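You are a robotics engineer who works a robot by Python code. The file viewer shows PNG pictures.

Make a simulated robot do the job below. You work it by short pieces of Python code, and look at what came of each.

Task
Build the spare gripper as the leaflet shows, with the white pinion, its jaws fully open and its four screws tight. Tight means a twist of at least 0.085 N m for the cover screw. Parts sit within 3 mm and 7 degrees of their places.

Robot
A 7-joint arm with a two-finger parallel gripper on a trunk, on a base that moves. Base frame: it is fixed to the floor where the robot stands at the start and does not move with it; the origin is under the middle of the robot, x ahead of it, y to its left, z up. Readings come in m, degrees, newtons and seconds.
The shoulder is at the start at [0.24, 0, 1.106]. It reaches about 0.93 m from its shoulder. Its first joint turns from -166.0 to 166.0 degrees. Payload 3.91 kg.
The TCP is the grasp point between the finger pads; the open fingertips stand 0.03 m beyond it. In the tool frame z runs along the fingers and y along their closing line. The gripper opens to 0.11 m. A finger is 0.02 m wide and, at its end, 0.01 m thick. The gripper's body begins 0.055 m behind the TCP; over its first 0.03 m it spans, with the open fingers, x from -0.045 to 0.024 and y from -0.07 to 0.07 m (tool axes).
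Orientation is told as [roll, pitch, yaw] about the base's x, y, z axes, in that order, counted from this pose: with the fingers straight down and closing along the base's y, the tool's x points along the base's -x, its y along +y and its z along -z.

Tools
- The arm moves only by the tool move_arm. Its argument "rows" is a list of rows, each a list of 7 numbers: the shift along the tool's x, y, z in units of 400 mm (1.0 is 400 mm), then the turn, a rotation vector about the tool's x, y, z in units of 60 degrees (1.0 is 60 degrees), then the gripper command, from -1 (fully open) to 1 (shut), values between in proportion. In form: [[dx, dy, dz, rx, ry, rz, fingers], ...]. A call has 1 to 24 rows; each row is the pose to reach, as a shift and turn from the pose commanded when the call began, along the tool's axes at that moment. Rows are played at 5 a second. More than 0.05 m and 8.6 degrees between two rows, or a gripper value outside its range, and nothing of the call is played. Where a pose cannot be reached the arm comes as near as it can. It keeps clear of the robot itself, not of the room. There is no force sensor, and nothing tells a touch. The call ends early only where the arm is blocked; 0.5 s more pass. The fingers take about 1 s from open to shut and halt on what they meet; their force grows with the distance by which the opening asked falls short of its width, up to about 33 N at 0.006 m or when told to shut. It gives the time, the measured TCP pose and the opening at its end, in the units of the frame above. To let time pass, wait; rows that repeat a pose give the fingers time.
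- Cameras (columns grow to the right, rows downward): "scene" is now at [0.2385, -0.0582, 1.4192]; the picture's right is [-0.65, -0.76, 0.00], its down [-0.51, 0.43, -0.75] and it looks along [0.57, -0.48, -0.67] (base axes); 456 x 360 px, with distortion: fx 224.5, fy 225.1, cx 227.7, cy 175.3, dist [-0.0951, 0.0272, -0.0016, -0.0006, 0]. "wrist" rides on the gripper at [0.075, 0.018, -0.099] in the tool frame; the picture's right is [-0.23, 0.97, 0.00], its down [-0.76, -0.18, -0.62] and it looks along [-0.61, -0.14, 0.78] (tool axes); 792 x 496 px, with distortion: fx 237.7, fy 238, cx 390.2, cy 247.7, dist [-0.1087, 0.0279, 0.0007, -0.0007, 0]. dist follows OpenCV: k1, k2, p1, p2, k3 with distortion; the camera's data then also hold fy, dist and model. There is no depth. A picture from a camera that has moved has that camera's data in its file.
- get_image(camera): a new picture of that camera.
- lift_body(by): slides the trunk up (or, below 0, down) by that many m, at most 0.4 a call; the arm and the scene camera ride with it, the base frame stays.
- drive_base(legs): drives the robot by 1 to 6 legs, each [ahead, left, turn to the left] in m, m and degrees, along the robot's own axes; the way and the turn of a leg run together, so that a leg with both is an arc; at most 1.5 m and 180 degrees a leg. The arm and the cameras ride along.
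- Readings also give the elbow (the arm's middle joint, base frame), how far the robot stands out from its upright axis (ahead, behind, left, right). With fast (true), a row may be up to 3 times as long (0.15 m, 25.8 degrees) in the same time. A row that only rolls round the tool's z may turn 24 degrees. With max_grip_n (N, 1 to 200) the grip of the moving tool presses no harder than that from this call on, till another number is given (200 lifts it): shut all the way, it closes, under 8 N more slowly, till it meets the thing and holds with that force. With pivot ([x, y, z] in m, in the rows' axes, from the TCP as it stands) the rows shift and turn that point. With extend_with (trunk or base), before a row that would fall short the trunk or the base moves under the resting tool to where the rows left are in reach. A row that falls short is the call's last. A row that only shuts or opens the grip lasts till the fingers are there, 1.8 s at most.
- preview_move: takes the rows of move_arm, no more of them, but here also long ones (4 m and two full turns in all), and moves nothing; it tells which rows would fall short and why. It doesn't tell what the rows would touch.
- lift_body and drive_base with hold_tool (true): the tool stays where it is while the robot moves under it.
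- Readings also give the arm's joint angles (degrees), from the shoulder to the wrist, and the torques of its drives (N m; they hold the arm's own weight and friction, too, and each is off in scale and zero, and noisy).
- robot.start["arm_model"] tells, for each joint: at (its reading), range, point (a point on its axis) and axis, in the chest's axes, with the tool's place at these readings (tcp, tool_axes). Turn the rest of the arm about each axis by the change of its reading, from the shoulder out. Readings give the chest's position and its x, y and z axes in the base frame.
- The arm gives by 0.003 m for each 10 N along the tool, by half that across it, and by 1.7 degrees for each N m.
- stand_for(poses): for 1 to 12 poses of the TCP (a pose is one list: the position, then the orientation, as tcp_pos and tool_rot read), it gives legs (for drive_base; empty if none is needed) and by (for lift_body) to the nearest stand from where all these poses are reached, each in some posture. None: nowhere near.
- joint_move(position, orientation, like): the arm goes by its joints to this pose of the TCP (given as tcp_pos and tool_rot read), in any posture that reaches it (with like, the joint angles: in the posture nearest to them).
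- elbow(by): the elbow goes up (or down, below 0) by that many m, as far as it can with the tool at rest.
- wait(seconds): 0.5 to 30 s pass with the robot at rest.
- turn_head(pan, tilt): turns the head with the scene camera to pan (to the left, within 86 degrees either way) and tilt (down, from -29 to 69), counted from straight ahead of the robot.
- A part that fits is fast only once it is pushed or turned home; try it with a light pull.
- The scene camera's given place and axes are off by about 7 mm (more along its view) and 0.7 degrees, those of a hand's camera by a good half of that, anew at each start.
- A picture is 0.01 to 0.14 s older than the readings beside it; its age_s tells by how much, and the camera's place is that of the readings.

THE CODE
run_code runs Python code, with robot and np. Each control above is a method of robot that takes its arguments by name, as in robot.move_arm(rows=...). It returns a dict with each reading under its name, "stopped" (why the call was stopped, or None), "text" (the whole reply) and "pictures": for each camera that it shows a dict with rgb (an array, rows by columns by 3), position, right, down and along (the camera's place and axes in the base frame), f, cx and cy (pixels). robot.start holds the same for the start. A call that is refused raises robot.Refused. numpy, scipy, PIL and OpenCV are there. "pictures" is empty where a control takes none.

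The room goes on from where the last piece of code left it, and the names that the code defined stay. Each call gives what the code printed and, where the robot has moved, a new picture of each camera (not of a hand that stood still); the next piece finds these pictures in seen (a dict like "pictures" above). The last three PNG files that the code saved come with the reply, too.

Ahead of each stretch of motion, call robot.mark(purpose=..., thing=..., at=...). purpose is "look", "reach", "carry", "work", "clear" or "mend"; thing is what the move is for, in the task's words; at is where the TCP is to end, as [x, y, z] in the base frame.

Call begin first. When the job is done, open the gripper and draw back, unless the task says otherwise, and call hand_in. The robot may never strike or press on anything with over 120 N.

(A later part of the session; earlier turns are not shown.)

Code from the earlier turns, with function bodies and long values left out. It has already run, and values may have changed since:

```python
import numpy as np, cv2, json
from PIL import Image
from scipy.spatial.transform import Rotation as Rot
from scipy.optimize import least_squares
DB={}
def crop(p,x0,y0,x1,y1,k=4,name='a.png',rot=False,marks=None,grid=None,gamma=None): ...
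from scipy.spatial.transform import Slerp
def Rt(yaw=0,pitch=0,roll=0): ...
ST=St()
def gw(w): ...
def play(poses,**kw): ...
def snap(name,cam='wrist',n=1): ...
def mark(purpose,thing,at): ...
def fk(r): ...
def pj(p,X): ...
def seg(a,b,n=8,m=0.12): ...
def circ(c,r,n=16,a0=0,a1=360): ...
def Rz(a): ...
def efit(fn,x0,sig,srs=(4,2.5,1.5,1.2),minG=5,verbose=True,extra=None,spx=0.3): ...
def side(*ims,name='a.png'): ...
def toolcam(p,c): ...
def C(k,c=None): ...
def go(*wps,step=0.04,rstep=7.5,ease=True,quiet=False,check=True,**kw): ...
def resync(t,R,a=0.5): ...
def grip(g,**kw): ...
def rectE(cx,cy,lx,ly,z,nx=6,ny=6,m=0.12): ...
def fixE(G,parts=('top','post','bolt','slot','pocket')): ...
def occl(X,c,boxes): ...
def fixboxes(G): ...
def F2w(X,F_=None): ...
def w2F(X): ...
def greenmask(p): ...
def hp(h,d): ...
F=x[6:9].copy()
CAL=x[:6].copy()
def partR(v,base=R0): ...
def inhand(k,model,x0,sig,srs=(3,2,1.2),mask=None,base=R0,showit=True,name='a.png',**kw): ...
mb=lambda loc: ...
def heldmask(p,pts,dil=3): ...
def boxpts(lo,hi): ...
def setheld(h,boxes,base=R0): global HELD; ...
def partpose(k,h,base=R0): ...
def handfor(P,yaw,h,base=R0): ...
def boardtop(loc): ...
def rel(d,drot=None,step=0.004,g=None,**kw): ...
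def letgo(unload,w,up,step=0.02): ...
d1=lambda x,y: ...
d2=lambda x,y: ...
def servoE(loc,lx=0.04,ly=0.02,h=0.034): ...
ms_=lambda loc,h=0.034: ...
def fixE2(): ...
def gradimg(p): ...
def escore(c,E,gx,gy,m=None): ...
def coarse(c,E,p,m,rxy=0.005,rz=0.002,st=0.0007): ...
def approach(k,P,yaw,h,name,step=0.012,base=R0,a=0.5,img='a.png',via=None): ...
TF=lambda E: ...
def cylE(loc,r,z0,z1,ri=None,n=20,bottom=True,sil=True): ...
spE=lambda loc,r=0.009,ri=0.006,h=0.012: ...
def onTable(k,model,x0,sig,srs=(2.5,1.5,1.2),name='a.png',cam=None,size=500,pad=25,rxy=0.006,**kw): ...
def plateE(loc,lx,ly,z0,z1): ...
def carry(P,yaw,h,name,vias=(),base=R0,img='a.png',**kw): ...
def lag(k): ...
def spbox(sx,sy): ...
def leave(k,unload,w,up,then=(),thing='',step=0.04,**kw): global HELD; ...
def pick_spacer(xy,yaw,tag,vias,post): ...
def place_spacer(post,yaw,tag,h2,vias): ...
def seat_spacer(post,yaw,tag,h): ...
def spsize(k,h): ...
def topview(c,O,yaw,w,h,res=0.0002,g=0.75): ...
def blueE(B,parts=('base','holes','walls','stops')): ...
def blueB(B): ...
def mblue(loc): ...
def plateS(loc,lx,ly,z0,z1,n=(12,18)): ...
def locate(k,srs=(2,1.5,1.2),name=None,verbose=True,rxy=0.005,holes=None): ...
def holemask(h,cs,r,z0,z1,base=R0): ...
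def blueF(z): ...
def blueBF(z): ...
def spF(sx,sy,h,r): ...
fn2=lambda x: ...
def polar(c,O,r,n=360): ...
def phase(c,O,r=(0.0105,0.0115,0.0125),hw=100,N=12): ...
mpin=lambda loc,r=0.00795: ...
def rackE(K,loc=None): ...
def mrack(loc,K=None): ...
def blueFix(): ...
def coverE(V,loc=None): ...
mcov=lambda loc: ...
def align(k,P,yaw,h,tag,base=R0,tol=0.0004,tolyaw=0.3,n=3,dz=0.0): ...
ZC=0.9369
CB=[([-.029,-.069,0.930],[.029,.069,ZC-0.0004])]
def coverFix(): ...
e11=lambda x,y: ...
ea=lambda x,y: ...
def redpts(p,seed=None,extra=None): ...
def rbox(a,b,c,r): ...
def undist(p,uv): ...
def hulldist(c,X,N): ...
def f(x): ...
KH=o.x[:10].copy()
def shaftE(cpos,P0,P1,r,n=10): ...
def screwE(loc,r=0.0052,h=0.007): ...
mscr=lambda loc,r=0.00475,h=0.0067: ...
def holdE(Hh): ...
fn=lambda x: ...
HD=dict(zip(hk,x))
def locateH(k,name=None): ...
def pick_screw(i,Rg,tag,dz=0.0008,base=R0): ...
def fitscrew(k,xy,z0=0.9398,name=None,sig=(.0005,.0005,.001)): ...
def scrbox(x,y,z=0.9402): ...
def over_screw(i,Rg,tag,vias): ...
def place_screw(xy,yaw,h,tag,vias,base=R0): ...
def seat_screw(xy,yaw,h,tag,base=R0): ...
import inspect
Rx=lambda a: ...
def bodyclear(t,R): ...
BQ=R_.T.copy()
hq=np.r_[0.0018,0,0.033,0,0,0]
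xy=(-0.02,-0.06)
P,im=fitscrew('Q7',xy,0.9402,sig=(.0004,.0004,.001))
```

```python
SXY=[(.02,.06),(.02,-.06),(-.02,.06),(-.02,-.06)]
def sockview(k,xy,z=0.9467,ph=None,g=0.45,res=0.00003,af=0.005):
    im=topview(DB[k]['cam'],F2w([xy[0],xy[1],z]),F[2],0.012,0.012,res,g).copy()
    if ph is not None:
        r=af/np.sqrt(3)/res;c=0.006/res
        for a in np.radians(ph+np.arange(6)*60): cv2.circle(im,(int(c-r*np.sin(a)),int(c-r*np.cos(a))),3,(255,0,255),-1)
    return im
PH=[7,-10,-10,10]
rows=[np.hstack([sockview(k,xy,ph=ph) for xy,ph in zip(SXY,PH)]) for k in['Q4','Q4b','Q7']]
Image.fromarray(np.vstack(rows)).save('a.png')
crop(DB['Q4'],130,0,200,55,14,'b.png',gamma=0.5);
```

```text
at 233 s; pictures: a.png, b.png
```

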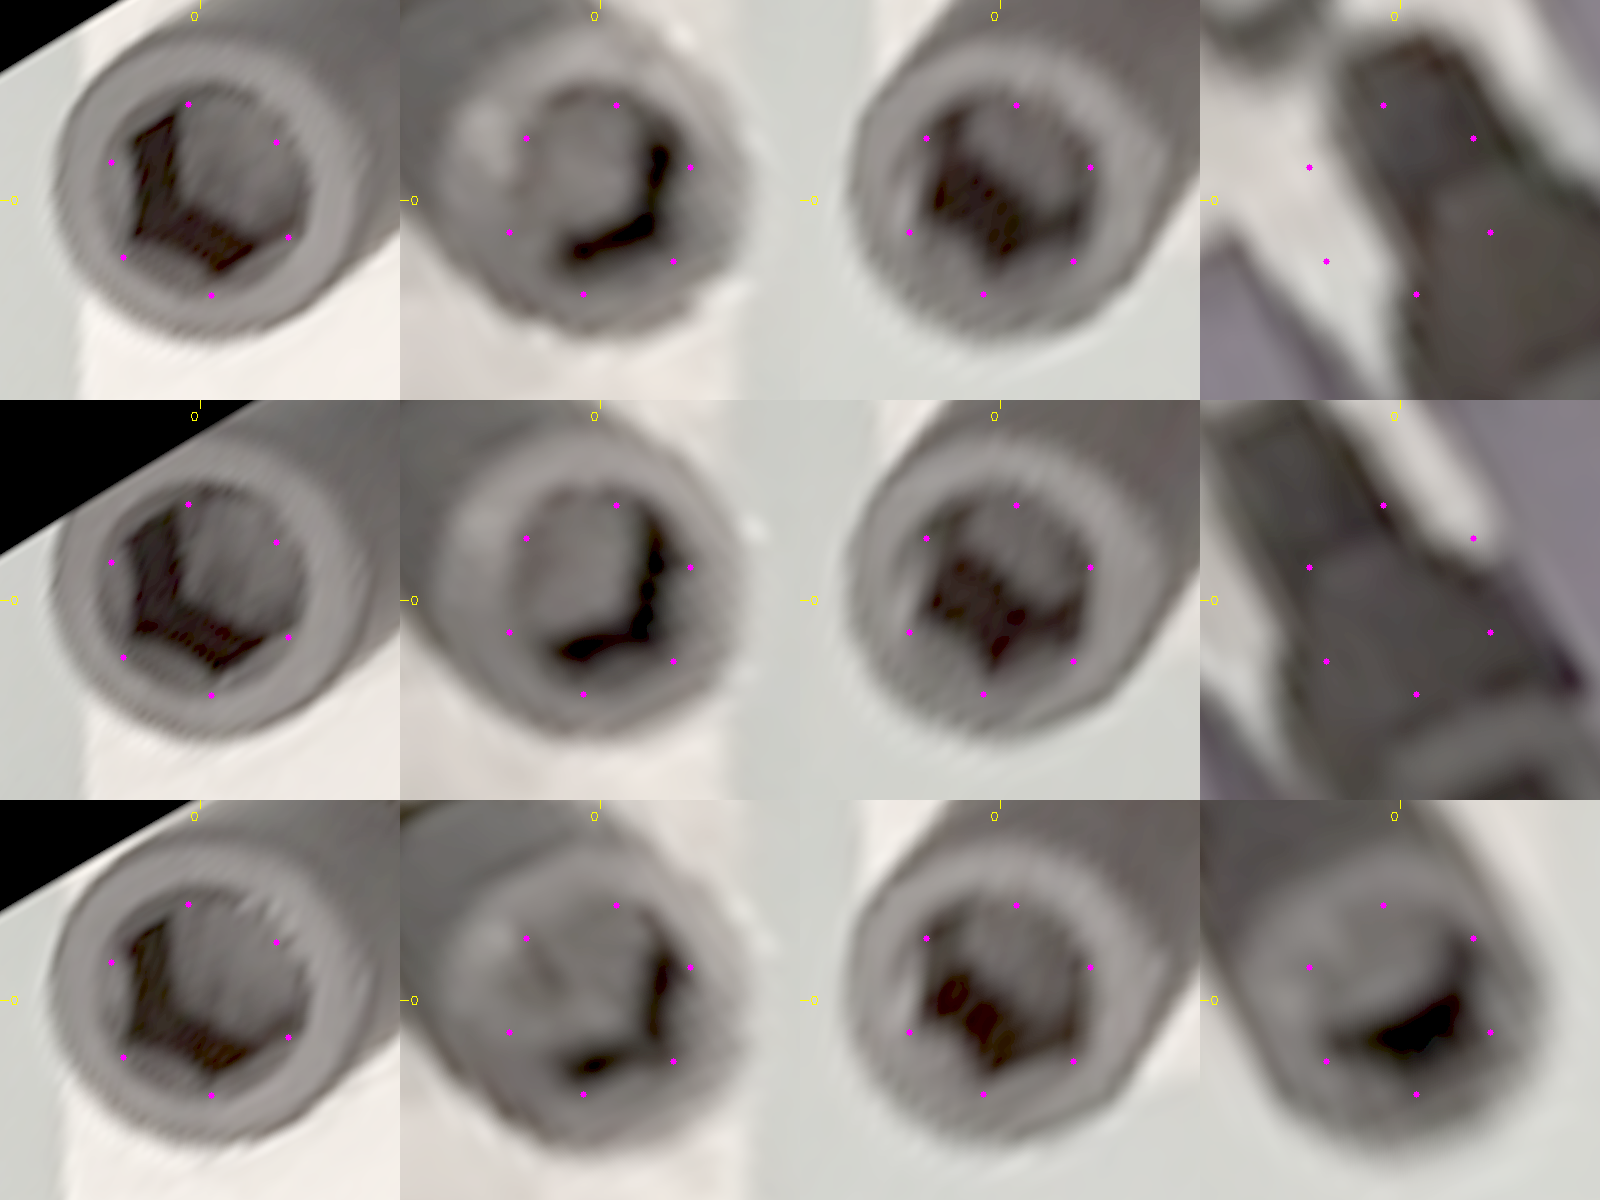

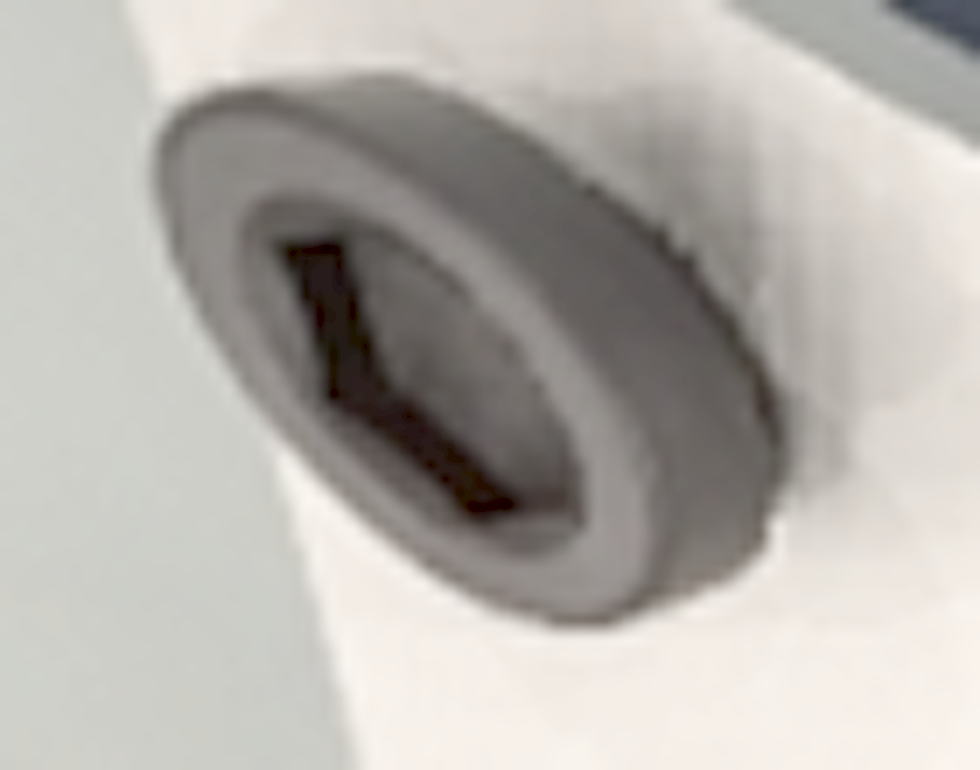

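```python
PH=[2,-7,-9,9]
Kc=np.array([1.0253,-0.3795,0.9806]);Rk=Rt(180.5)
mark('reach','hex key',Kc-[0,0,0.028])
go(([0.86,-0.338,1.035],Rz(-15)@Rx(0)@Slerp([0,1],Rot.from_matrix([ST.R,Rt(220)]))(0.4).as_matrix(),gw(0.03)),([0.99,-0.375,1.05],Rk,gw(0.034)),(Kc+[0,0,0.05],Rk))
snap('R1');t_,R_=locateH('R1',name='a.png')
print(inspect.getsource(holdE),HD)
```

```text
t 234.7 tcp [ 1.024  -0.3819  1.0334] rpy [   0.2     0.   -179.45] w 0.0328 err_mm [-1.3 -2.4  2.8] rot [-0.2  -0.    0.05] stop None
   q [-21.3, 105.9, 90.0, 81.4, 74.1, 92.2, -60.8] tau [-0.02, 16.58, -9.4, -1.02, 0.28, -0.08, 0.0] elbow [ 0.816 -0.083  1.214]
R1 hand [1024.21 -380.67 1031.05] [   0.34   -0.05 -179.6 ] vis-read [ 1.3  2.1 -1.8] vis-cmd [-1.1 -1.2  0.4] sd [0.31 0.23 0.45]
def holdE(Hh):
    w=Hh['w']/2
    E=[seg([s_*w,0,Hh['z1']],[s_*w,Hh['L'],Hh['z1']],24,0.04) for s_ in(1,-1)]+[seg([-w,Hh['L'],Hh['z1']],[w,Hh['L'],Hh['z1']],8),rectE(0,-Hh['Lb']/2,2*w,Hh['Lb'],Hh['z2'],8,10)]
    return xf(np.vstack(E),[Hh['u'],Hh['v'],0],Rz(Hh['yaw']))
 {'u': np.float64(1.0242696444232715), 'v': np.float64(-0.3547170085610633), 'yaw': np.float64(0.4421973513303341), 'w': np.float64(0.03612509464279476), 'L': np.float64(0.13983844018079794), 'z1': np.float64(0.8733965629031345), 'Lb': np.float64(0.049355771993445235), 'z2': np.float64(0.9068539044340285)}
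at 235 s; pictures: scene, wrist, a.png
```

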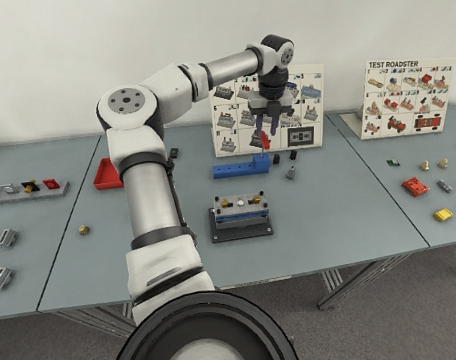

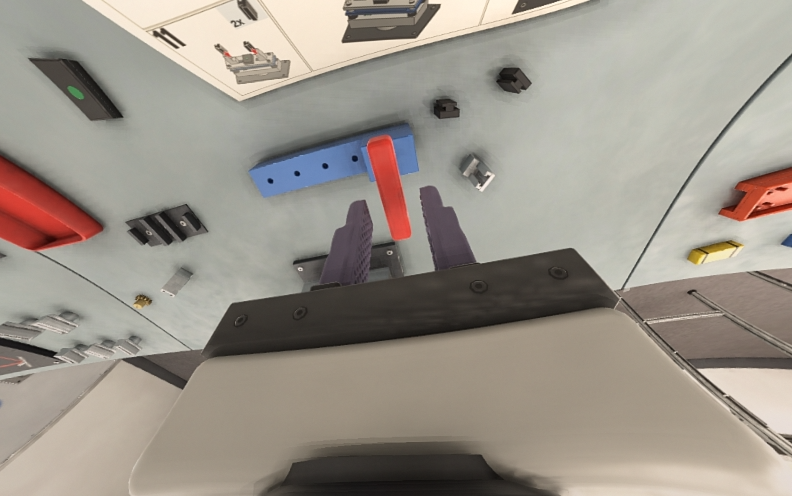

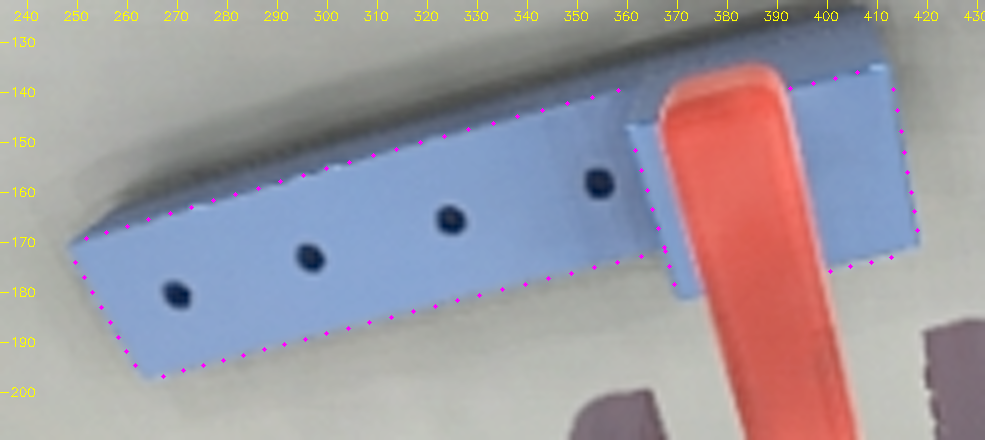

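```python
def eul(v): return Rot.from_euler('xyz',v,degrees=True).as_matrix()
def handlefit(cams,pts,x0,sig,base=np.eye(3)):
    x0=np.array(x0,float);sig=np.array(sig,float);fr=sig>0
    def full(z): y=x0.copy();y[fr]+=z*sig[fr];return y
    def res(y):
        X=rbox(*y[6:10])@(eul(y[3:6])@base).T+y[:3]
        return np.concatenate([hulldist(c,X,N) for c,N in zip(cams,pts)])
    def f(z):
        r=res(full(z))/0.3;return np.r_[np.sign(r)*np.sqrt(np.log1p(r**2))*0.6,z]
    o=least_squares(f,np.zeros(fr.sum()));y=full(o.x);sd=np.zeros(10);sd[fr]=np.sqrt(np.diag(np.linalg.inv(o.jac.T@o.jac)))*sig[fr]
    r=res(y);print('handle',(y[:3]*1e3).round(2),y[3:6].round(2),(y[6:]*1e3).round(2),'sd',(sd[:3]*1e3).round(2),sd[3:6].round(2),'n',len(r),'med',np.median(np.abs(r)).round(2),'mean',r.mean().round(2));return y
c=DB['R1']['cam'];uv=redpts(DB['R1'],pj(c,Kc)[0]);N=undist(c,uv)
y=handlefit([c],[N],KH,[.002,.002,.0005,.3,.3,2,0,0,0,0])
crop(DB['R1'],350,120,440,250,8,'a.png',marks=uv,grid=10);
```

```text
handle [1024.44 -379.13  979.52] [ 0.56 -0.13  0.48] [37.82  7.82  8.82  4.08] sd [0.14 0.06 0.34] [0.27 0.28 0.12] n 95 med 0.15 mean -0.17
at 235 s; pictures: a.png
```

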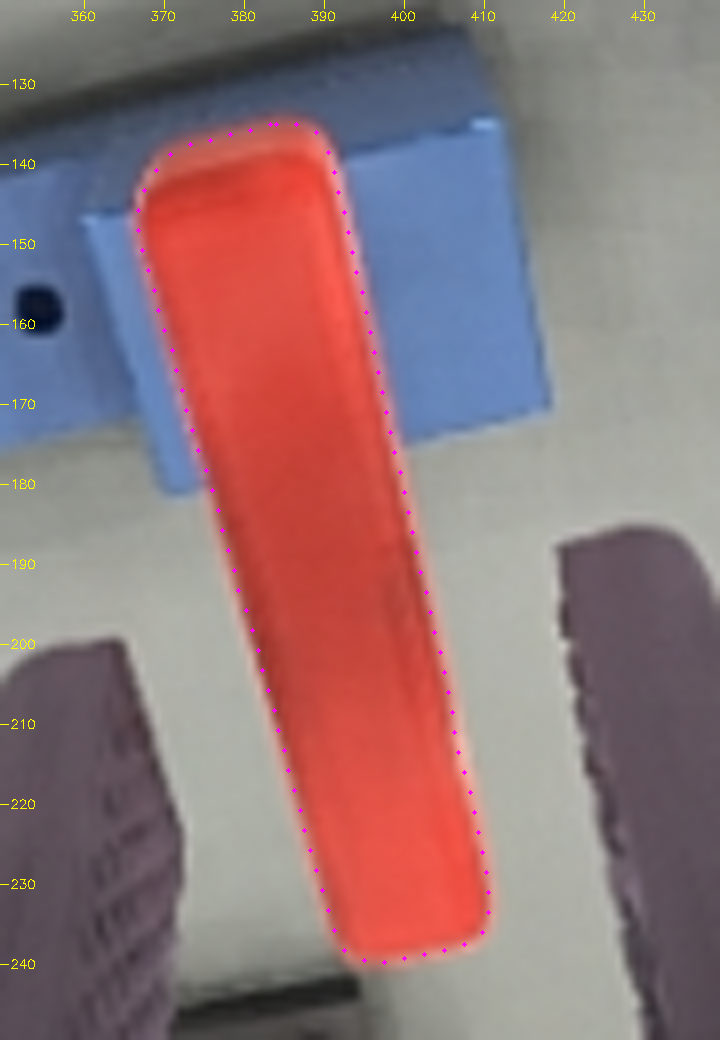

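```python
ks=sorted(DB,key=lambda k:-DB[k].get('w',0) if DB[k]['rgb'].shape[1]==792 else 0);print([(k,DB[k].get('w')) for k in ks[:12]])
ims=[]
for k in ['R1',[k for k in ks if 0.05<DB[k].get('w',0)<0.075][0]]:
    p=DB[k];tc=toolcam(p,CAL);w=p['w']/2
    M=np.array([[x,-w,z] for x in(-.01,.01) for z in np.arange(-0.05,0.031,0.01)]);uv=pj(tc,M)
    ims.append(crop(p,uv[:,0].min()-30,180,uv[:,0].max()+15,330,6,None,marks=uv,gamma=0.5,grid=10))
side(*ims)
```

```text
[('L1', 0.1098), ('L2', 0.1098), ('L3', 0.1098), ('A1', 0.1098), ('A2', 0.1098), ('A3', 0.1098), ('M1', 0.0733), ('M12', 0.07), ('M2', 0.069), ('H1', 0.0662), ('H9', 0.0641), ('H2', 0.0619)]
at 235 s; pictures: a.png
```

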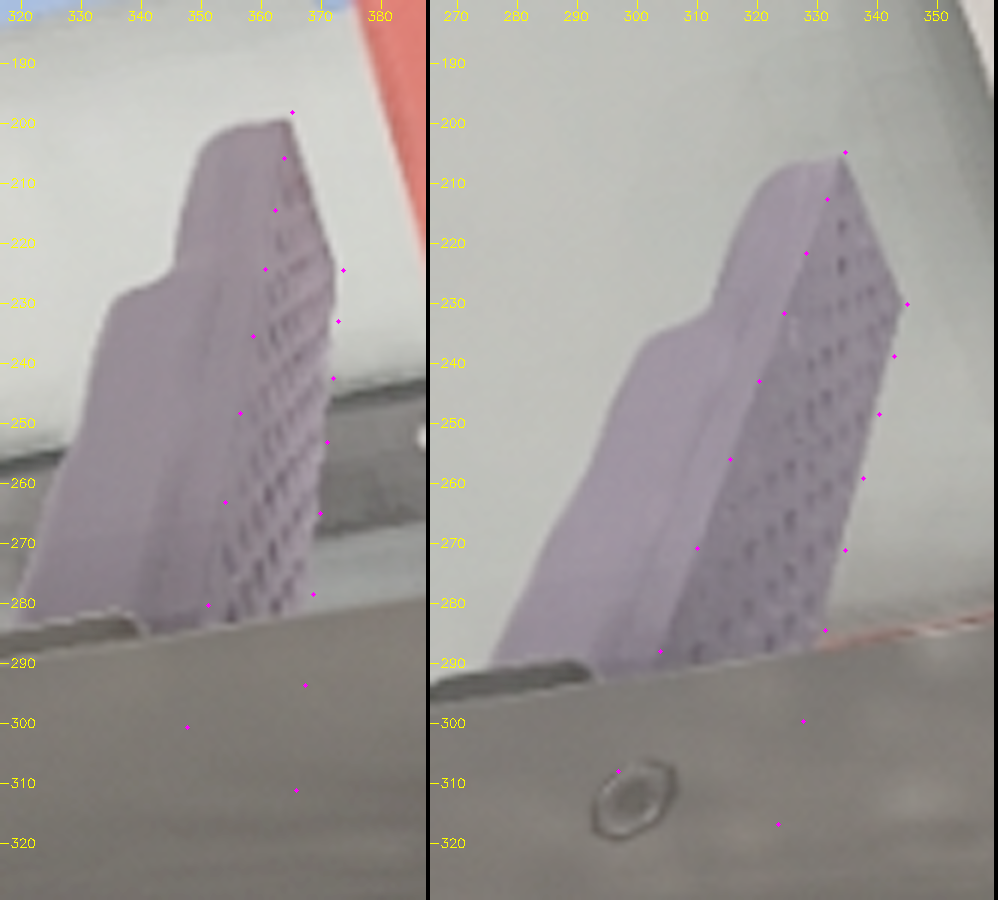

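```python
Kc=np.array([1.0247,-0.3793,0.9803])
resync(*DB['R1']['loc'],a=0.5);t=Kc-[0,0,0.030]
go((t+[0,0,0.05],Rk,gw(0.03)),(t+[0,0,0.012],Rk,gw(0.026)),(t,),step=0.02,quiet=True);snap('R2');t_,R_=locateH('R2',name='a.png')
print('key in tool',R_.T@(Kc-t_)*1e3)
c=DB['R2']['cam'];uv=redpts(DB['R2'],pj(c,Kc+[0.03,0,0])[0]);N=undist(c,uv)
y=handlefit([c],[N],np.r_[Kc,KH[3:]],[.002,.002,.0005,.3,.3,2,0,0,0,0])
crop(DB['R2'],330,110,450,290,6,'b.png',marks=uv,grid=10);
```

```text
R2 hand [1024.75 -379.67  951.11] [  -0.1    -0.02 -179.54] vis-read [ 1.3  0.5 -1.7] vis-cmd [ 0.1 -0.4  0.8] sd [0.18 0.16 0.37]
key in tool [ -0.062   -0.4199 -29.1937]
handle [1025.59 -379.29  980.49] [ 0.23 -0.04  0.14] [37.82  7.82  8.82  4.08] sd [0.16 0.12 0.39] [0.29 0.29 0.28] n 79 med 0.23 mean -2.36
at 237 s; pictures: scene, wrist, a.png, b.png
```

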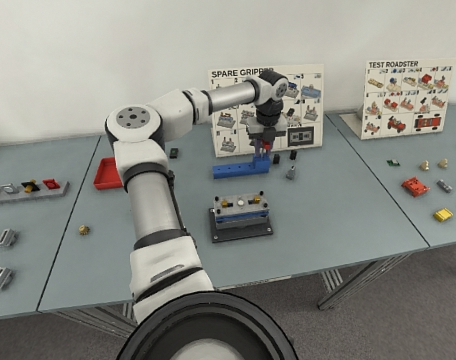

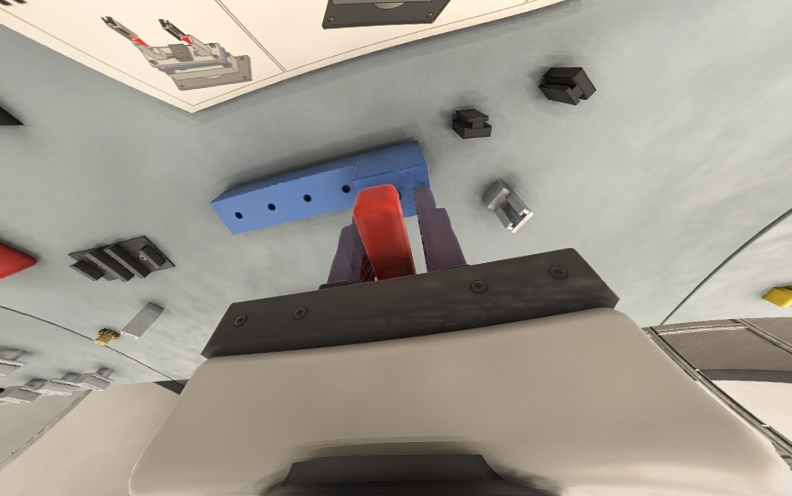

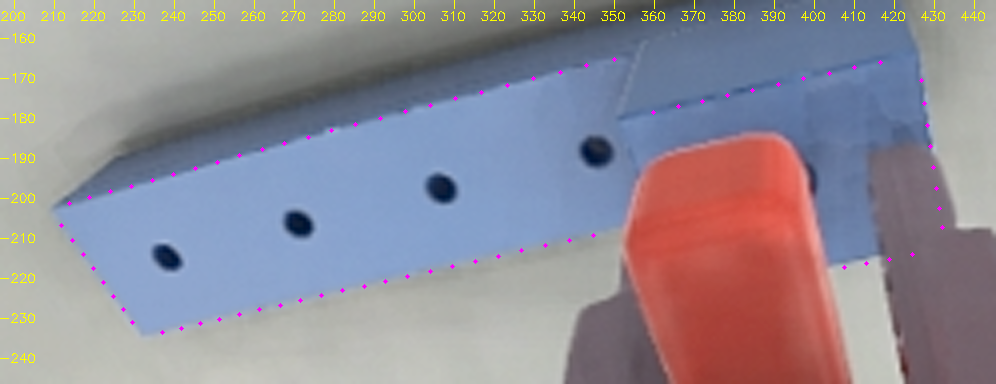

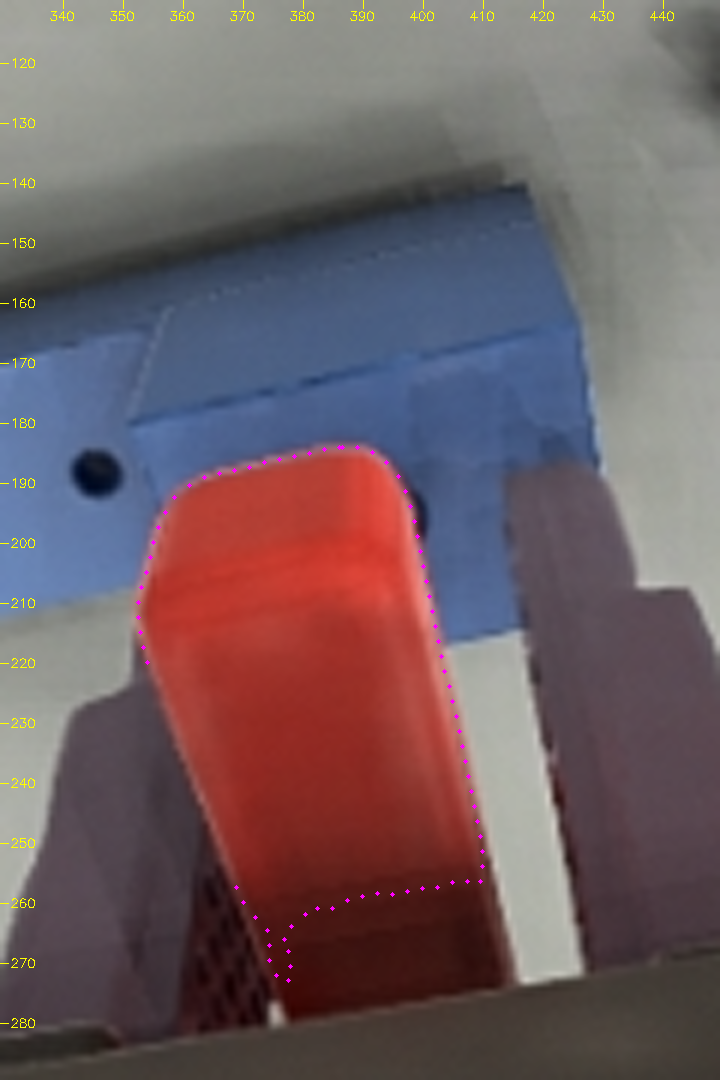

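```python
tc=toolcam(DB['R2'],CAL)
for L in(0.09,0.1,0.11,0.12,0.127):print(L,pj(tc,[[0,0,L-0.0292],[0.0029,0,L-0.0292]]).round(1).tolist())
uv=uv[uv[:,1]<250];N2=undist(c,uv);N1=undist(DB['R1']['cam'],redpts(DB['R1'],pj(DB['R1']['cam'],Kc)[0]))
y=handlefit([DB['R1']['cam'],c],[N1,N2],np.r_[Kc,KH[3:]],[.002,.002,.001,.5,.5,2,0.0003,0.0003,0.0003,0.0003])
for d in(0,0.005,0.008):
    X=rbox(*KH[6:10])+[0,0,-0.0292-d];print(d,pj(tc,X)[:,1].min())
```

```text
0.09 [[393.7, 186.7], [392.8, 183.1]]
0.1 [[393.4, 181.4], [392.6, 177.9]]
0.11 [[393.2, 176.5], [392.5, 173.2]]
0.12 [[393.1, 172.1], [392.3, 168.8]]
0.127 [[392.9, 169.2], [392.2, 166.0]]
handle [1025.09 -379.25  979.73] [ 0.34 -0.09  0.33] [37.84  7.78  8.91  3.8 ] sd [0.4  0.08 0.69] [0.46 0.45 0.13] n 147 med 0.24 mean -0.13
0 185.76605046084688
0.005 191.6683362592807
0.008 195.50089958149988
at 237 s; pictures: none, as the robot has not moved
```

```python
p_=ST.p+[0.0003,0.0003,-0.0052]
play([(p_,ST.R,gw(0.023)),(p_,ST.R,gw(0.021))]);grip(1,max_grip_n=16);snap('R3');t_,R_=locateH('R3')
Kc=np.array([1.0251,-0.3793,0.9800]);print('key in tool',R_.T@(Kc-t_)*1e3,ST.r['joint torques'])
def hfit(k,x0,sig=(.001,.0003,.001,.3,1,2,0,0,0,0),name=None,ymax=262):
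    p=DB[k];tc=toolcam(p,CAL);uv=redpts(p,pj(tc,[0.03,0,-0.04])[0]);uv=uv[uv[:,1]<ymax]
    y=handlefit([tc],[undist(tc,uv)],x0,sig)
    if name: crop(p,335,150,440,290,7,name,marks=uv,grid=10,gamma=0.7)
    return y
KD=np.array([0.03784,0.00778,0.0089,0.0038])
HK=hfit('R3',np.r_[(R_.T@(Kc-t_))*[1,0,1],0,0,0,KD],name='a.png')
```

```text
grip 0.0155 None t 238.3
R3 hand [1025.66 -378.68  945.36] [  -0.06   -0.08 -179.6 ] vis-read [ 1.4  1.3 -1.2] vis-cmd [0.7 0.3 0.3] sd [0.18 0.13 0.36]
key in tool [ -0.6108   0.5793 -34.6371] [-0.21, 16.22, -9.52, -0.91, 0.19, 0.01, 0.01]
handle [ -0.34  -0.09 -35.03] [-0.02 -0.19  0.7 ] [37.84  7.78  8.9   3.8 ] sd [0.23 0.16 0.56] [0.29 0.91 0.37] n 52 med 0.13 mean -0.99
at 238 s; pictures: scene, wrist, a.png
```

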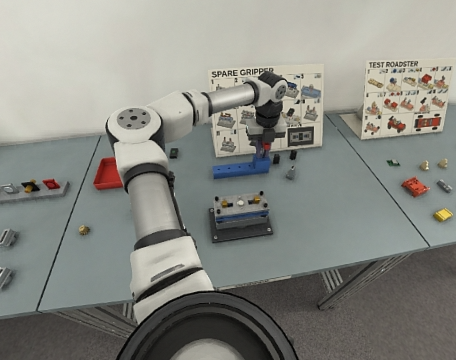

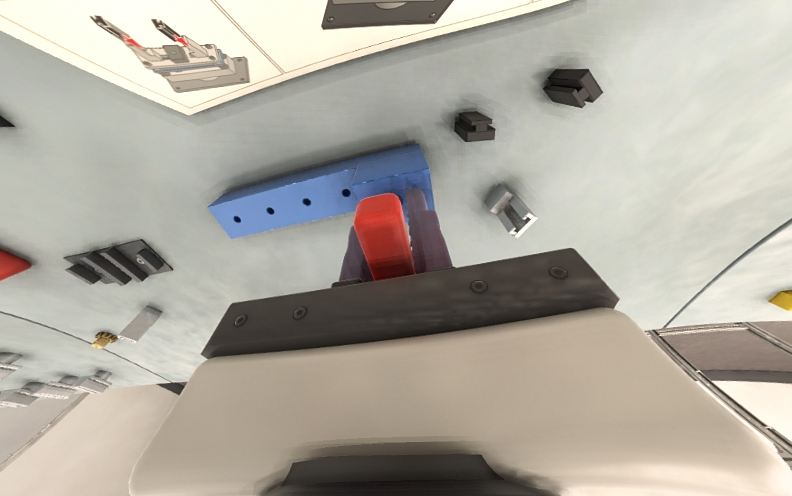

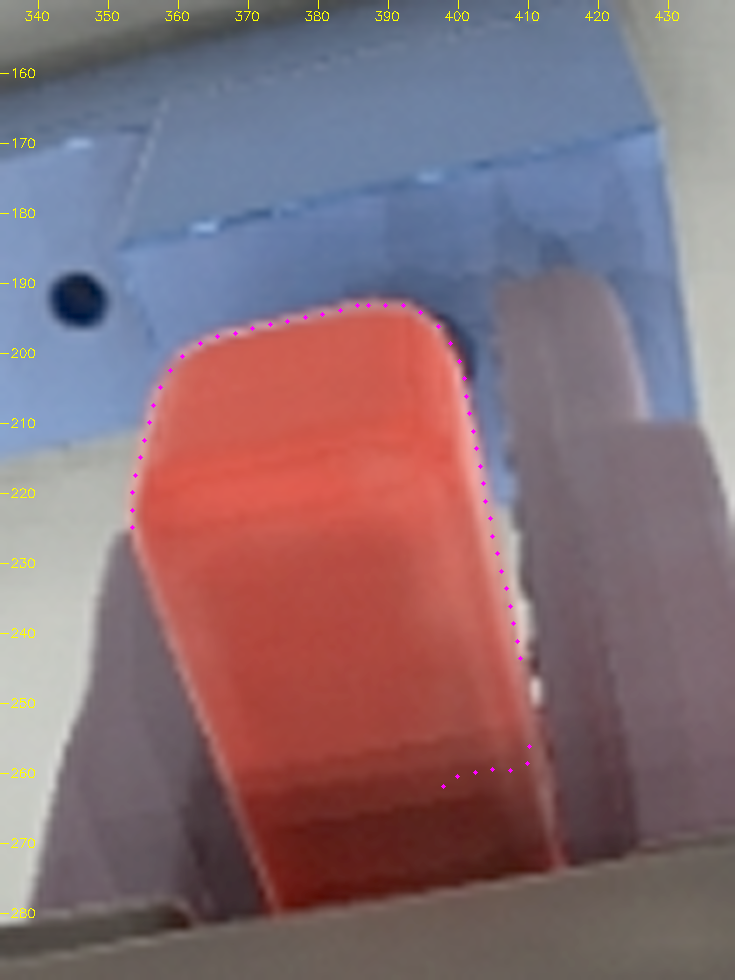

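```python
print([j['range'] for j in robot.start['arm_model']['joints']] if 'joints' in robot.start['arm_model'] else robot.start['arm_model'], DB['Q7']['q'],DB['P7']['q'])
HELD=[boxpts([-0.038,-0.008,-0.044],[0.038,0.008,-0.026]),boxpts([-0.003,-0.003,-0.03],[0.003,0.003,0.095])]
tg=F2w([0.02,-0.06,1.058]);mark('carry','hex key',tg)
p0=ST.p.copy()
go((p0+[0,0,0.03],),(p0+[0,0,0.075],),(p0+[-0.03,0.008,0.11],Rt(190)),(tg+[0.04,-0.01,0.008],Rt(F[2]+228)),(tg,Rt(F[2]+233)),step=0.03)
snap('R4');locate('R4',name='a.png');hfit('R4',HK,ymax=250,name='b.png')
```

```text
{'at': [-75.07, 99.55, 57.34, 130.29, 60.45, 107.38, 117.37], 'range': [[-164.0, 164.0], [-66.0, 124.0], [-147.0, 147.0], [2.0, 147.0], [-164.0, 164.0], [-115.0, 115.0], [-172.0, 172.0]], 'point': [[0.1, 0.0, 0.1], [0.1, 0.0, 0.0], [0.1274, 0.1029, 0.0179], [0.2193, 0.3323, 0.0785], [0.2947, 0.2534, 0.1295], [0.4021, 0.0459, 0.2026], [0.4021, 0.0459, 0.1326]], 'axis': [[0.0, 0.0, -1.0], [0.9663, -0.2576, 0.0], [0.254, 0.9529, 0.1659], [0.5575, -0.0041, -0.8302], [0.4386, -0.8476, 0.2987], [0.8881, 0.4596, 0.0], [0.0, -0.0001, -1.0]], 'slides': [False, False, False, False, False, False, False], 'tcp': [0.4021, 0.0459, -0.0024], 'tool_axes': [[-1.0, 0.0001, 0.0], [0.0001, 1.0, -0.0001], [0.0, -0.0001, -1.0]]} [-46.8, 106.0, 85.2, 124.4, 60.7, 77.9, -116.1] [-62.6, 96.0, 77.0, 135.5, 76.5, 94.7, 115.2]
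t 241.1 tcp [ 0.8496 -0.3324  1.0594] rpy [   0.1     0.3  -126.35] w 0.0155 err_mm [ 0.3 -1.   1.4] rot [ 0.18 -0.26  0.08] stop None
   q [-41.2, 110.2, 77.2, 119.1, 66.5, 90.9, -134.0] tau [-0.03, 10.88, -9.01, -2.36, 0.16, -0.01, 0.1] elbow [0.752 0.017 1.247]
R4 hand(F) [  20.39  -59.6  1057.64] rpy(F) [   0.12    0.45 -127.02] vis-read [-0.1  2.6 -1.2] [ 0.12 -0.06 -0.15] vis-cmd [ 0.4  0.4 -0.4] n 189 rms 0.27
handle [ -0.42  -0.29 -34.86] [ 0.01 -0.49  0.84] [37.84  7.78  8.9   3.8 ] sd [0.21 0.18 0.54] [0.28 0.85 0.39] n 45 med 0.11 mean -0.04
at 241 s; pictures: scene, wrist, a.png, b.png
```

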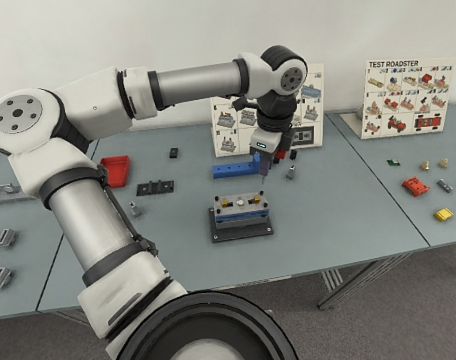

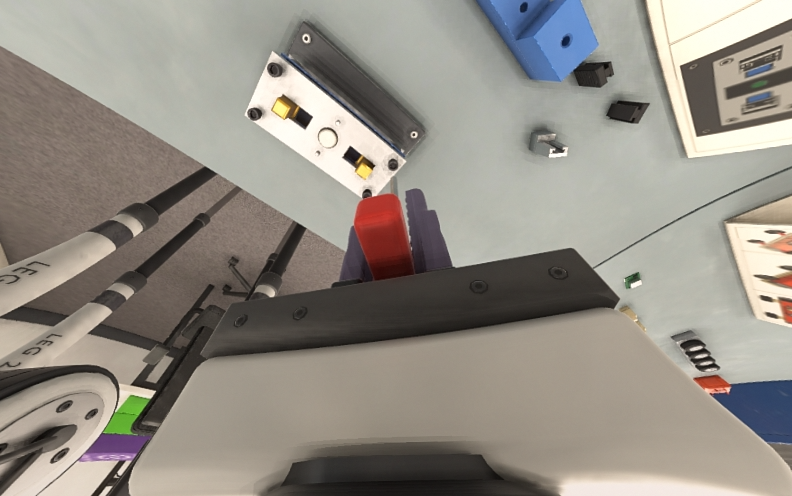

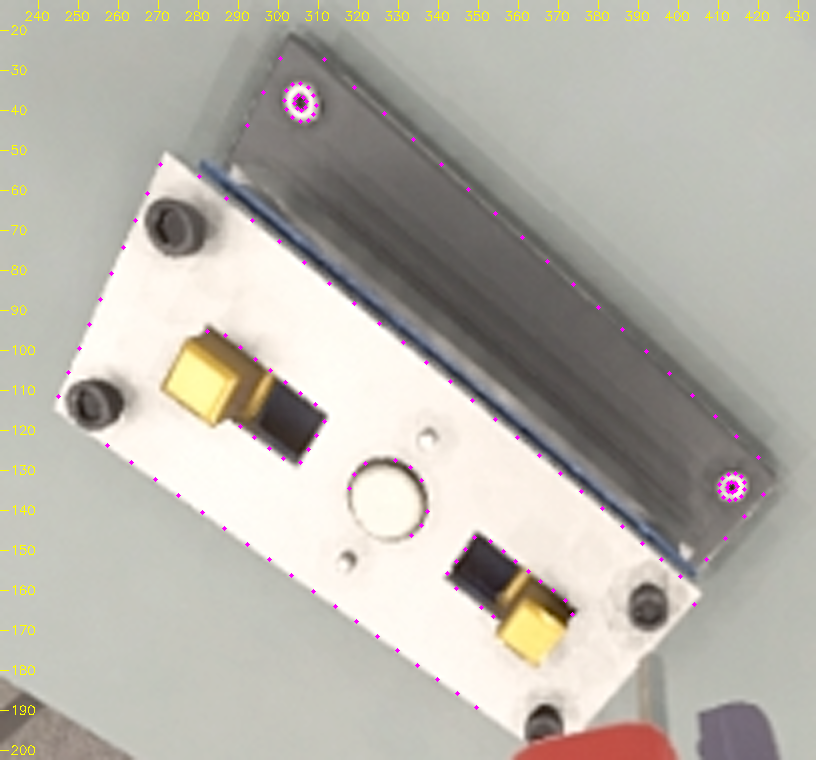

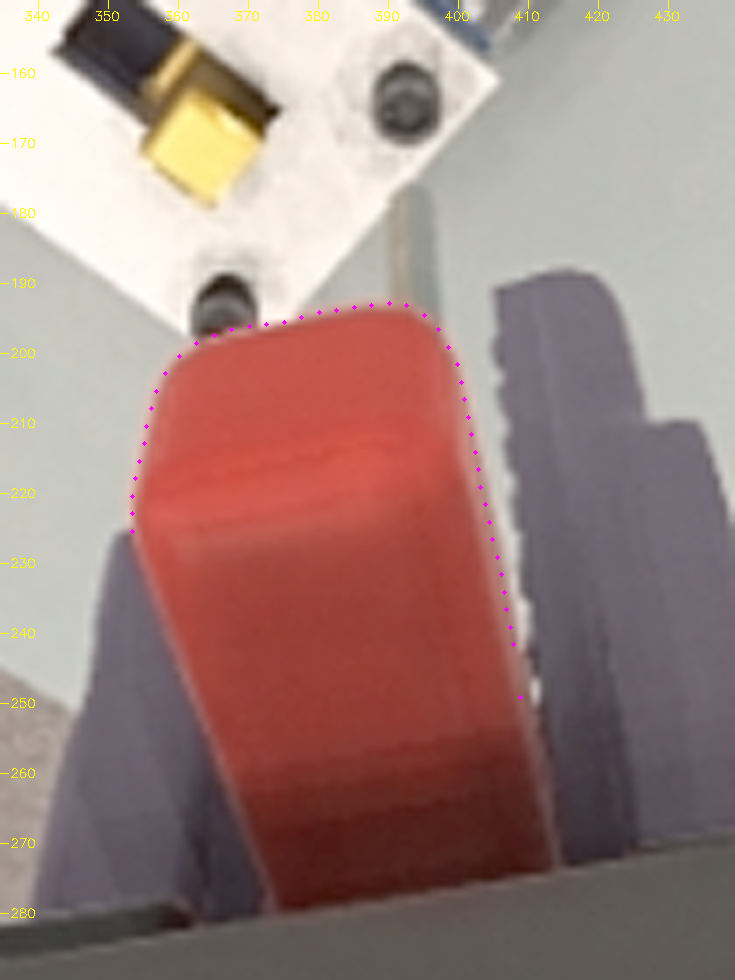

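```python
def hexpts(r=0.00289,ph=0): a=np.radians(ph+np.arange(6)*60);return np.c_[r*np.cos(a),r*np.sin(a),0*a]
tc=toolcam(DB['R4'],CAL);ims=[]
for z in(0.072,0.075,0.078):
    uv=pj(tc,np.vstack([hexpts()+[-0.0005,0,z],hexpts()[[1,4]]+[-0.0005,0,0.05]]));ims.append(crop(DB['R4'],382,155,406,198,18,None,marks=uv,gamma=1.2,grid=5))
side(*ims)
snap('R4s','scene');crop(DB['R4s'],235,140,295,215,12,'b.png',grid=10);
print(DB['R4']['rgb'][170:184,388:399].mean(2).round().astype(int))
```

```text
[[203 200 177 132 106 103 121 168 211 222 180]
 [213 221 221 205 204 199 209 227 231 187 150]
 [205 204 198 203 222 209 230 233 194 148 148]
 [210 205 206 205 221 227 228 202 153 142 147]
 [210 212 210 212 239 243 211 159 144 146 149]
 [226 223 222 232 232 208 173 148 147 147 150]
 [238 237 237 225 185 144 135 138 146 151 153]
 [240 241 225 174 140 126 121 124 138 155 155]
 [241 243 192 137 136 127 123 122 134 154 158]
 [244 243 185 135 139 128 124 123 131 149 157]
 [244 201 145 130 138 127 124 123 129 149 161]
 [214 172 140 131 134 123 124 123 129 152 162]
 [168 156 142 131 131 125 122 122 127 150 165]
 [154 156 141 128 130 125 122 120 122 147 166]]
at 241 s; pictures: a.png, b.png
```

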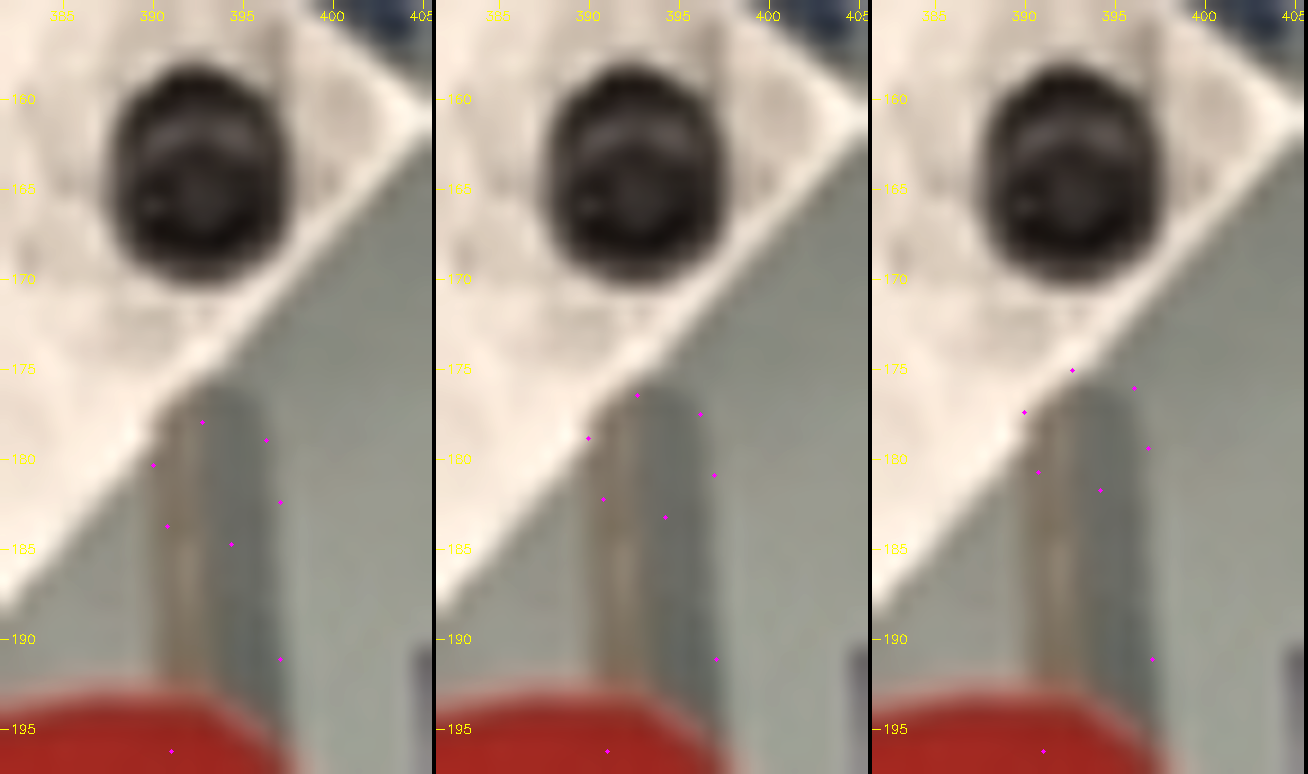

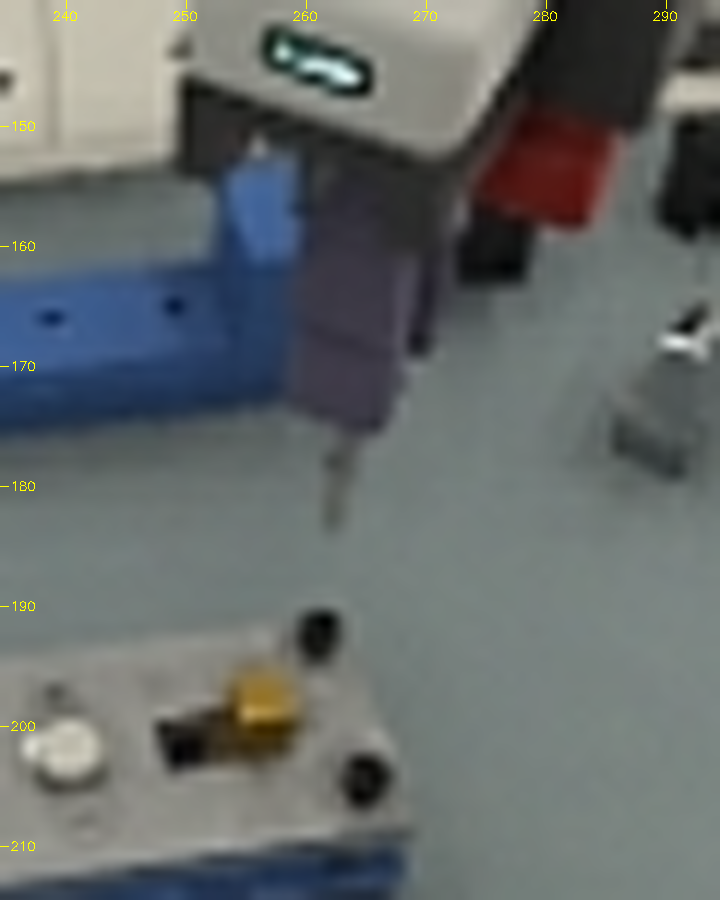

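```python
def tipE(x):
    """x: tip position in the tool frame"""
    V=hexpts();ax=np.array(x[:3])-HK[:3];ax/=np.linalg.norm(ax);T=np.array(x[:3])
    E=[seg(T+V[i]-ax*0.0015,T+V[i]-ax*0.026,12,0.02) for i in(2,5)]+[seg(T+V[i],T+V[j],3,0.25) for i,j in((5,0),(0,1))]
    return np.vstack(E)
def tipfit(k,x0,sig=(.001,.001,0),name=None):
    p=DB[k];C(k);tc=toolcam(p,CAL)
    x,sd=efit(lambda x:[(tc,tipE(x))],x0,sig,(1.5,1.2,1.0),minG=4,verbose=False);print(k,'tip in tool',(x*1e3).round(2),(sd*1e3).round(2))
    return x,crop(p,382,160,406,196,16,name,marks=pj(tc,tipE(x)[:,:3]),gamma=0.9,grid=5)
hk=np.array([-0.0005,0,0.0767,0,0,0]);ZH=0.9467
x,im0=tipfit('R4',hk[:3]);hk[:3]=x
HELD=[boxpts([-0.038,-0.008,-0.044],[0.038,0.008,-0.026]),boxpts([-0.003,-0.003,-0.03],[0.003,0.003,0.078])]
mark('work','screw',F2w([0.02,-0.06,ZH+0.073]))
approach('R4',[0.02,-0.06,ZH+0.004],233,hk,'R5',step=0.012,img=None,via=0.006,a=0.6)
x,im=tipfit('R5',hk[:3])
c=DB['R5']['cam'];E=TF(circ([0.02,-0.06,ZH],0.00475,16))
side(im0,im,crop(DB['R5'],382,160,406,196,16,None,marks=pj(c,E[:,:3]),gamma=0.7,grid=5))
```

```text
R4 tip in tool [-0.29 -0.19 76.7 ] [0.15 0.07 0.  ]
R5 hand(F) [  19.88  -60.14 1027.95] rpy(F) [  -0.02    0.31 -127.11] vis-read [ 0.7  2.7 -1.7] [ 0.04  0.07 -0.12] vis-cmd [-0.5 -0.3  0.5] n 182 rms 0.29
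   tau [-0.02, 11.14, -9.14, -1.71, 0.22, -0.08, 0.03] w 0.0155
  part(F) mm [ 19.77 -59.9  951.25] rpy [  -0.02    0.31 -127.11]
R5 tip in tool [-0.27 -0.18 76.7 ] [0.14 0.07 0.  ]
at 242 s; pictures: scene, wrist, a.png
```

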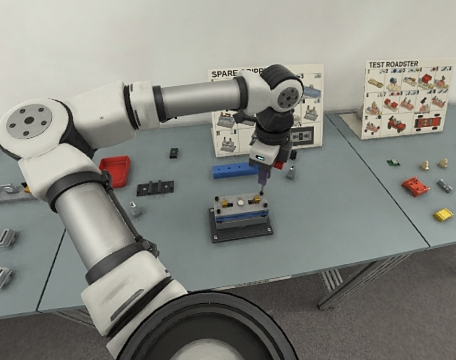

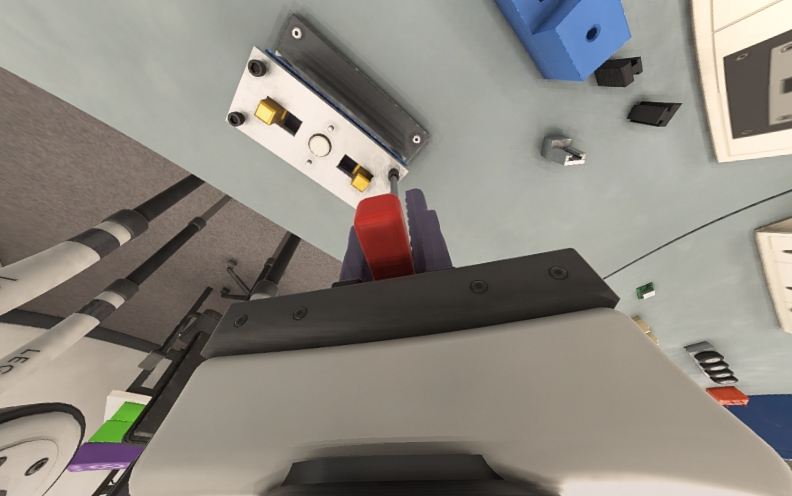

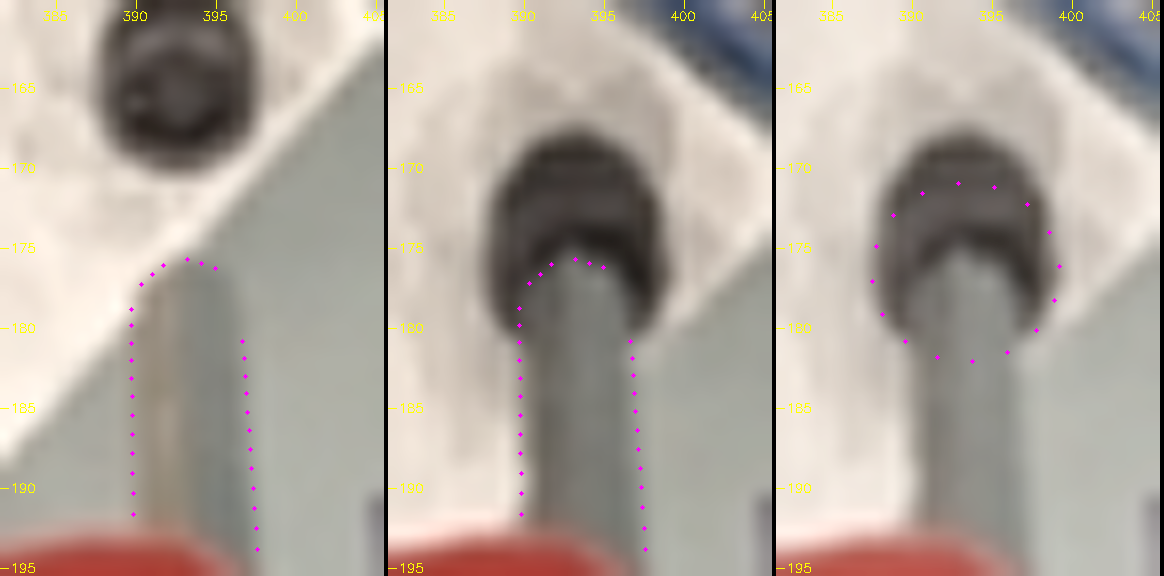

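```python
def look(k,xy,zh=ZH,h=True):
    snap(k);locate(k);P,_=partpose(k,hk);print('   tau',ST.r['joint torques'],'w',ST.r['grip_width'],'q7',ST.r['joint angles'][6])
    if h: DB[k]['hf']=hfit(k,HK,ymax=250)
    c=DB[k]['cam'];E=TF(np.vstack([circ([xy[0],xy[1],zh],0.00475,16),circ([xy[0],xy[1],zh-0.0067],0.00475,16)]))
    return crop(DB[k],382,160,406,198,14,None,marks=pj(c,E[:,:3]),gamma=0.7,grid=5)
xy=SXY[1]
rel([0.0001,0,-0.007],step=0.002,quiet=True);side(look('R6',xy))
```

```text
R6 hand(F) [  19.43  -60.42 1022.13] rpy(F) [  -0.07    0.04 -127.14] vis-read [ 0.8  2.1 -1.3] [ 0.05  0.08 -0.15] vis-cmd [-1.  -0.5  1.7] n 186 rms 0.28
  part(F) mm [ 19.06 -60.43 945.43] rpy [  -0.07    0.04 -127.14]
   tau [0.27, 11.15, -7.66, -1.2, 0.13, -0.09, 0.02] w 0.0155 q7 -135.2
handle [ -0.34  -0.21 -35.21] [ 0.   -0.35  0.78] [37.84  7.78  8.9   3.8 ] sd [0.22 0.18 0.55] [0.29 0.89 0.41] n 44 med 0.15 mean -0.02
at 244 s; pictures: scene, wrist, a.png
```

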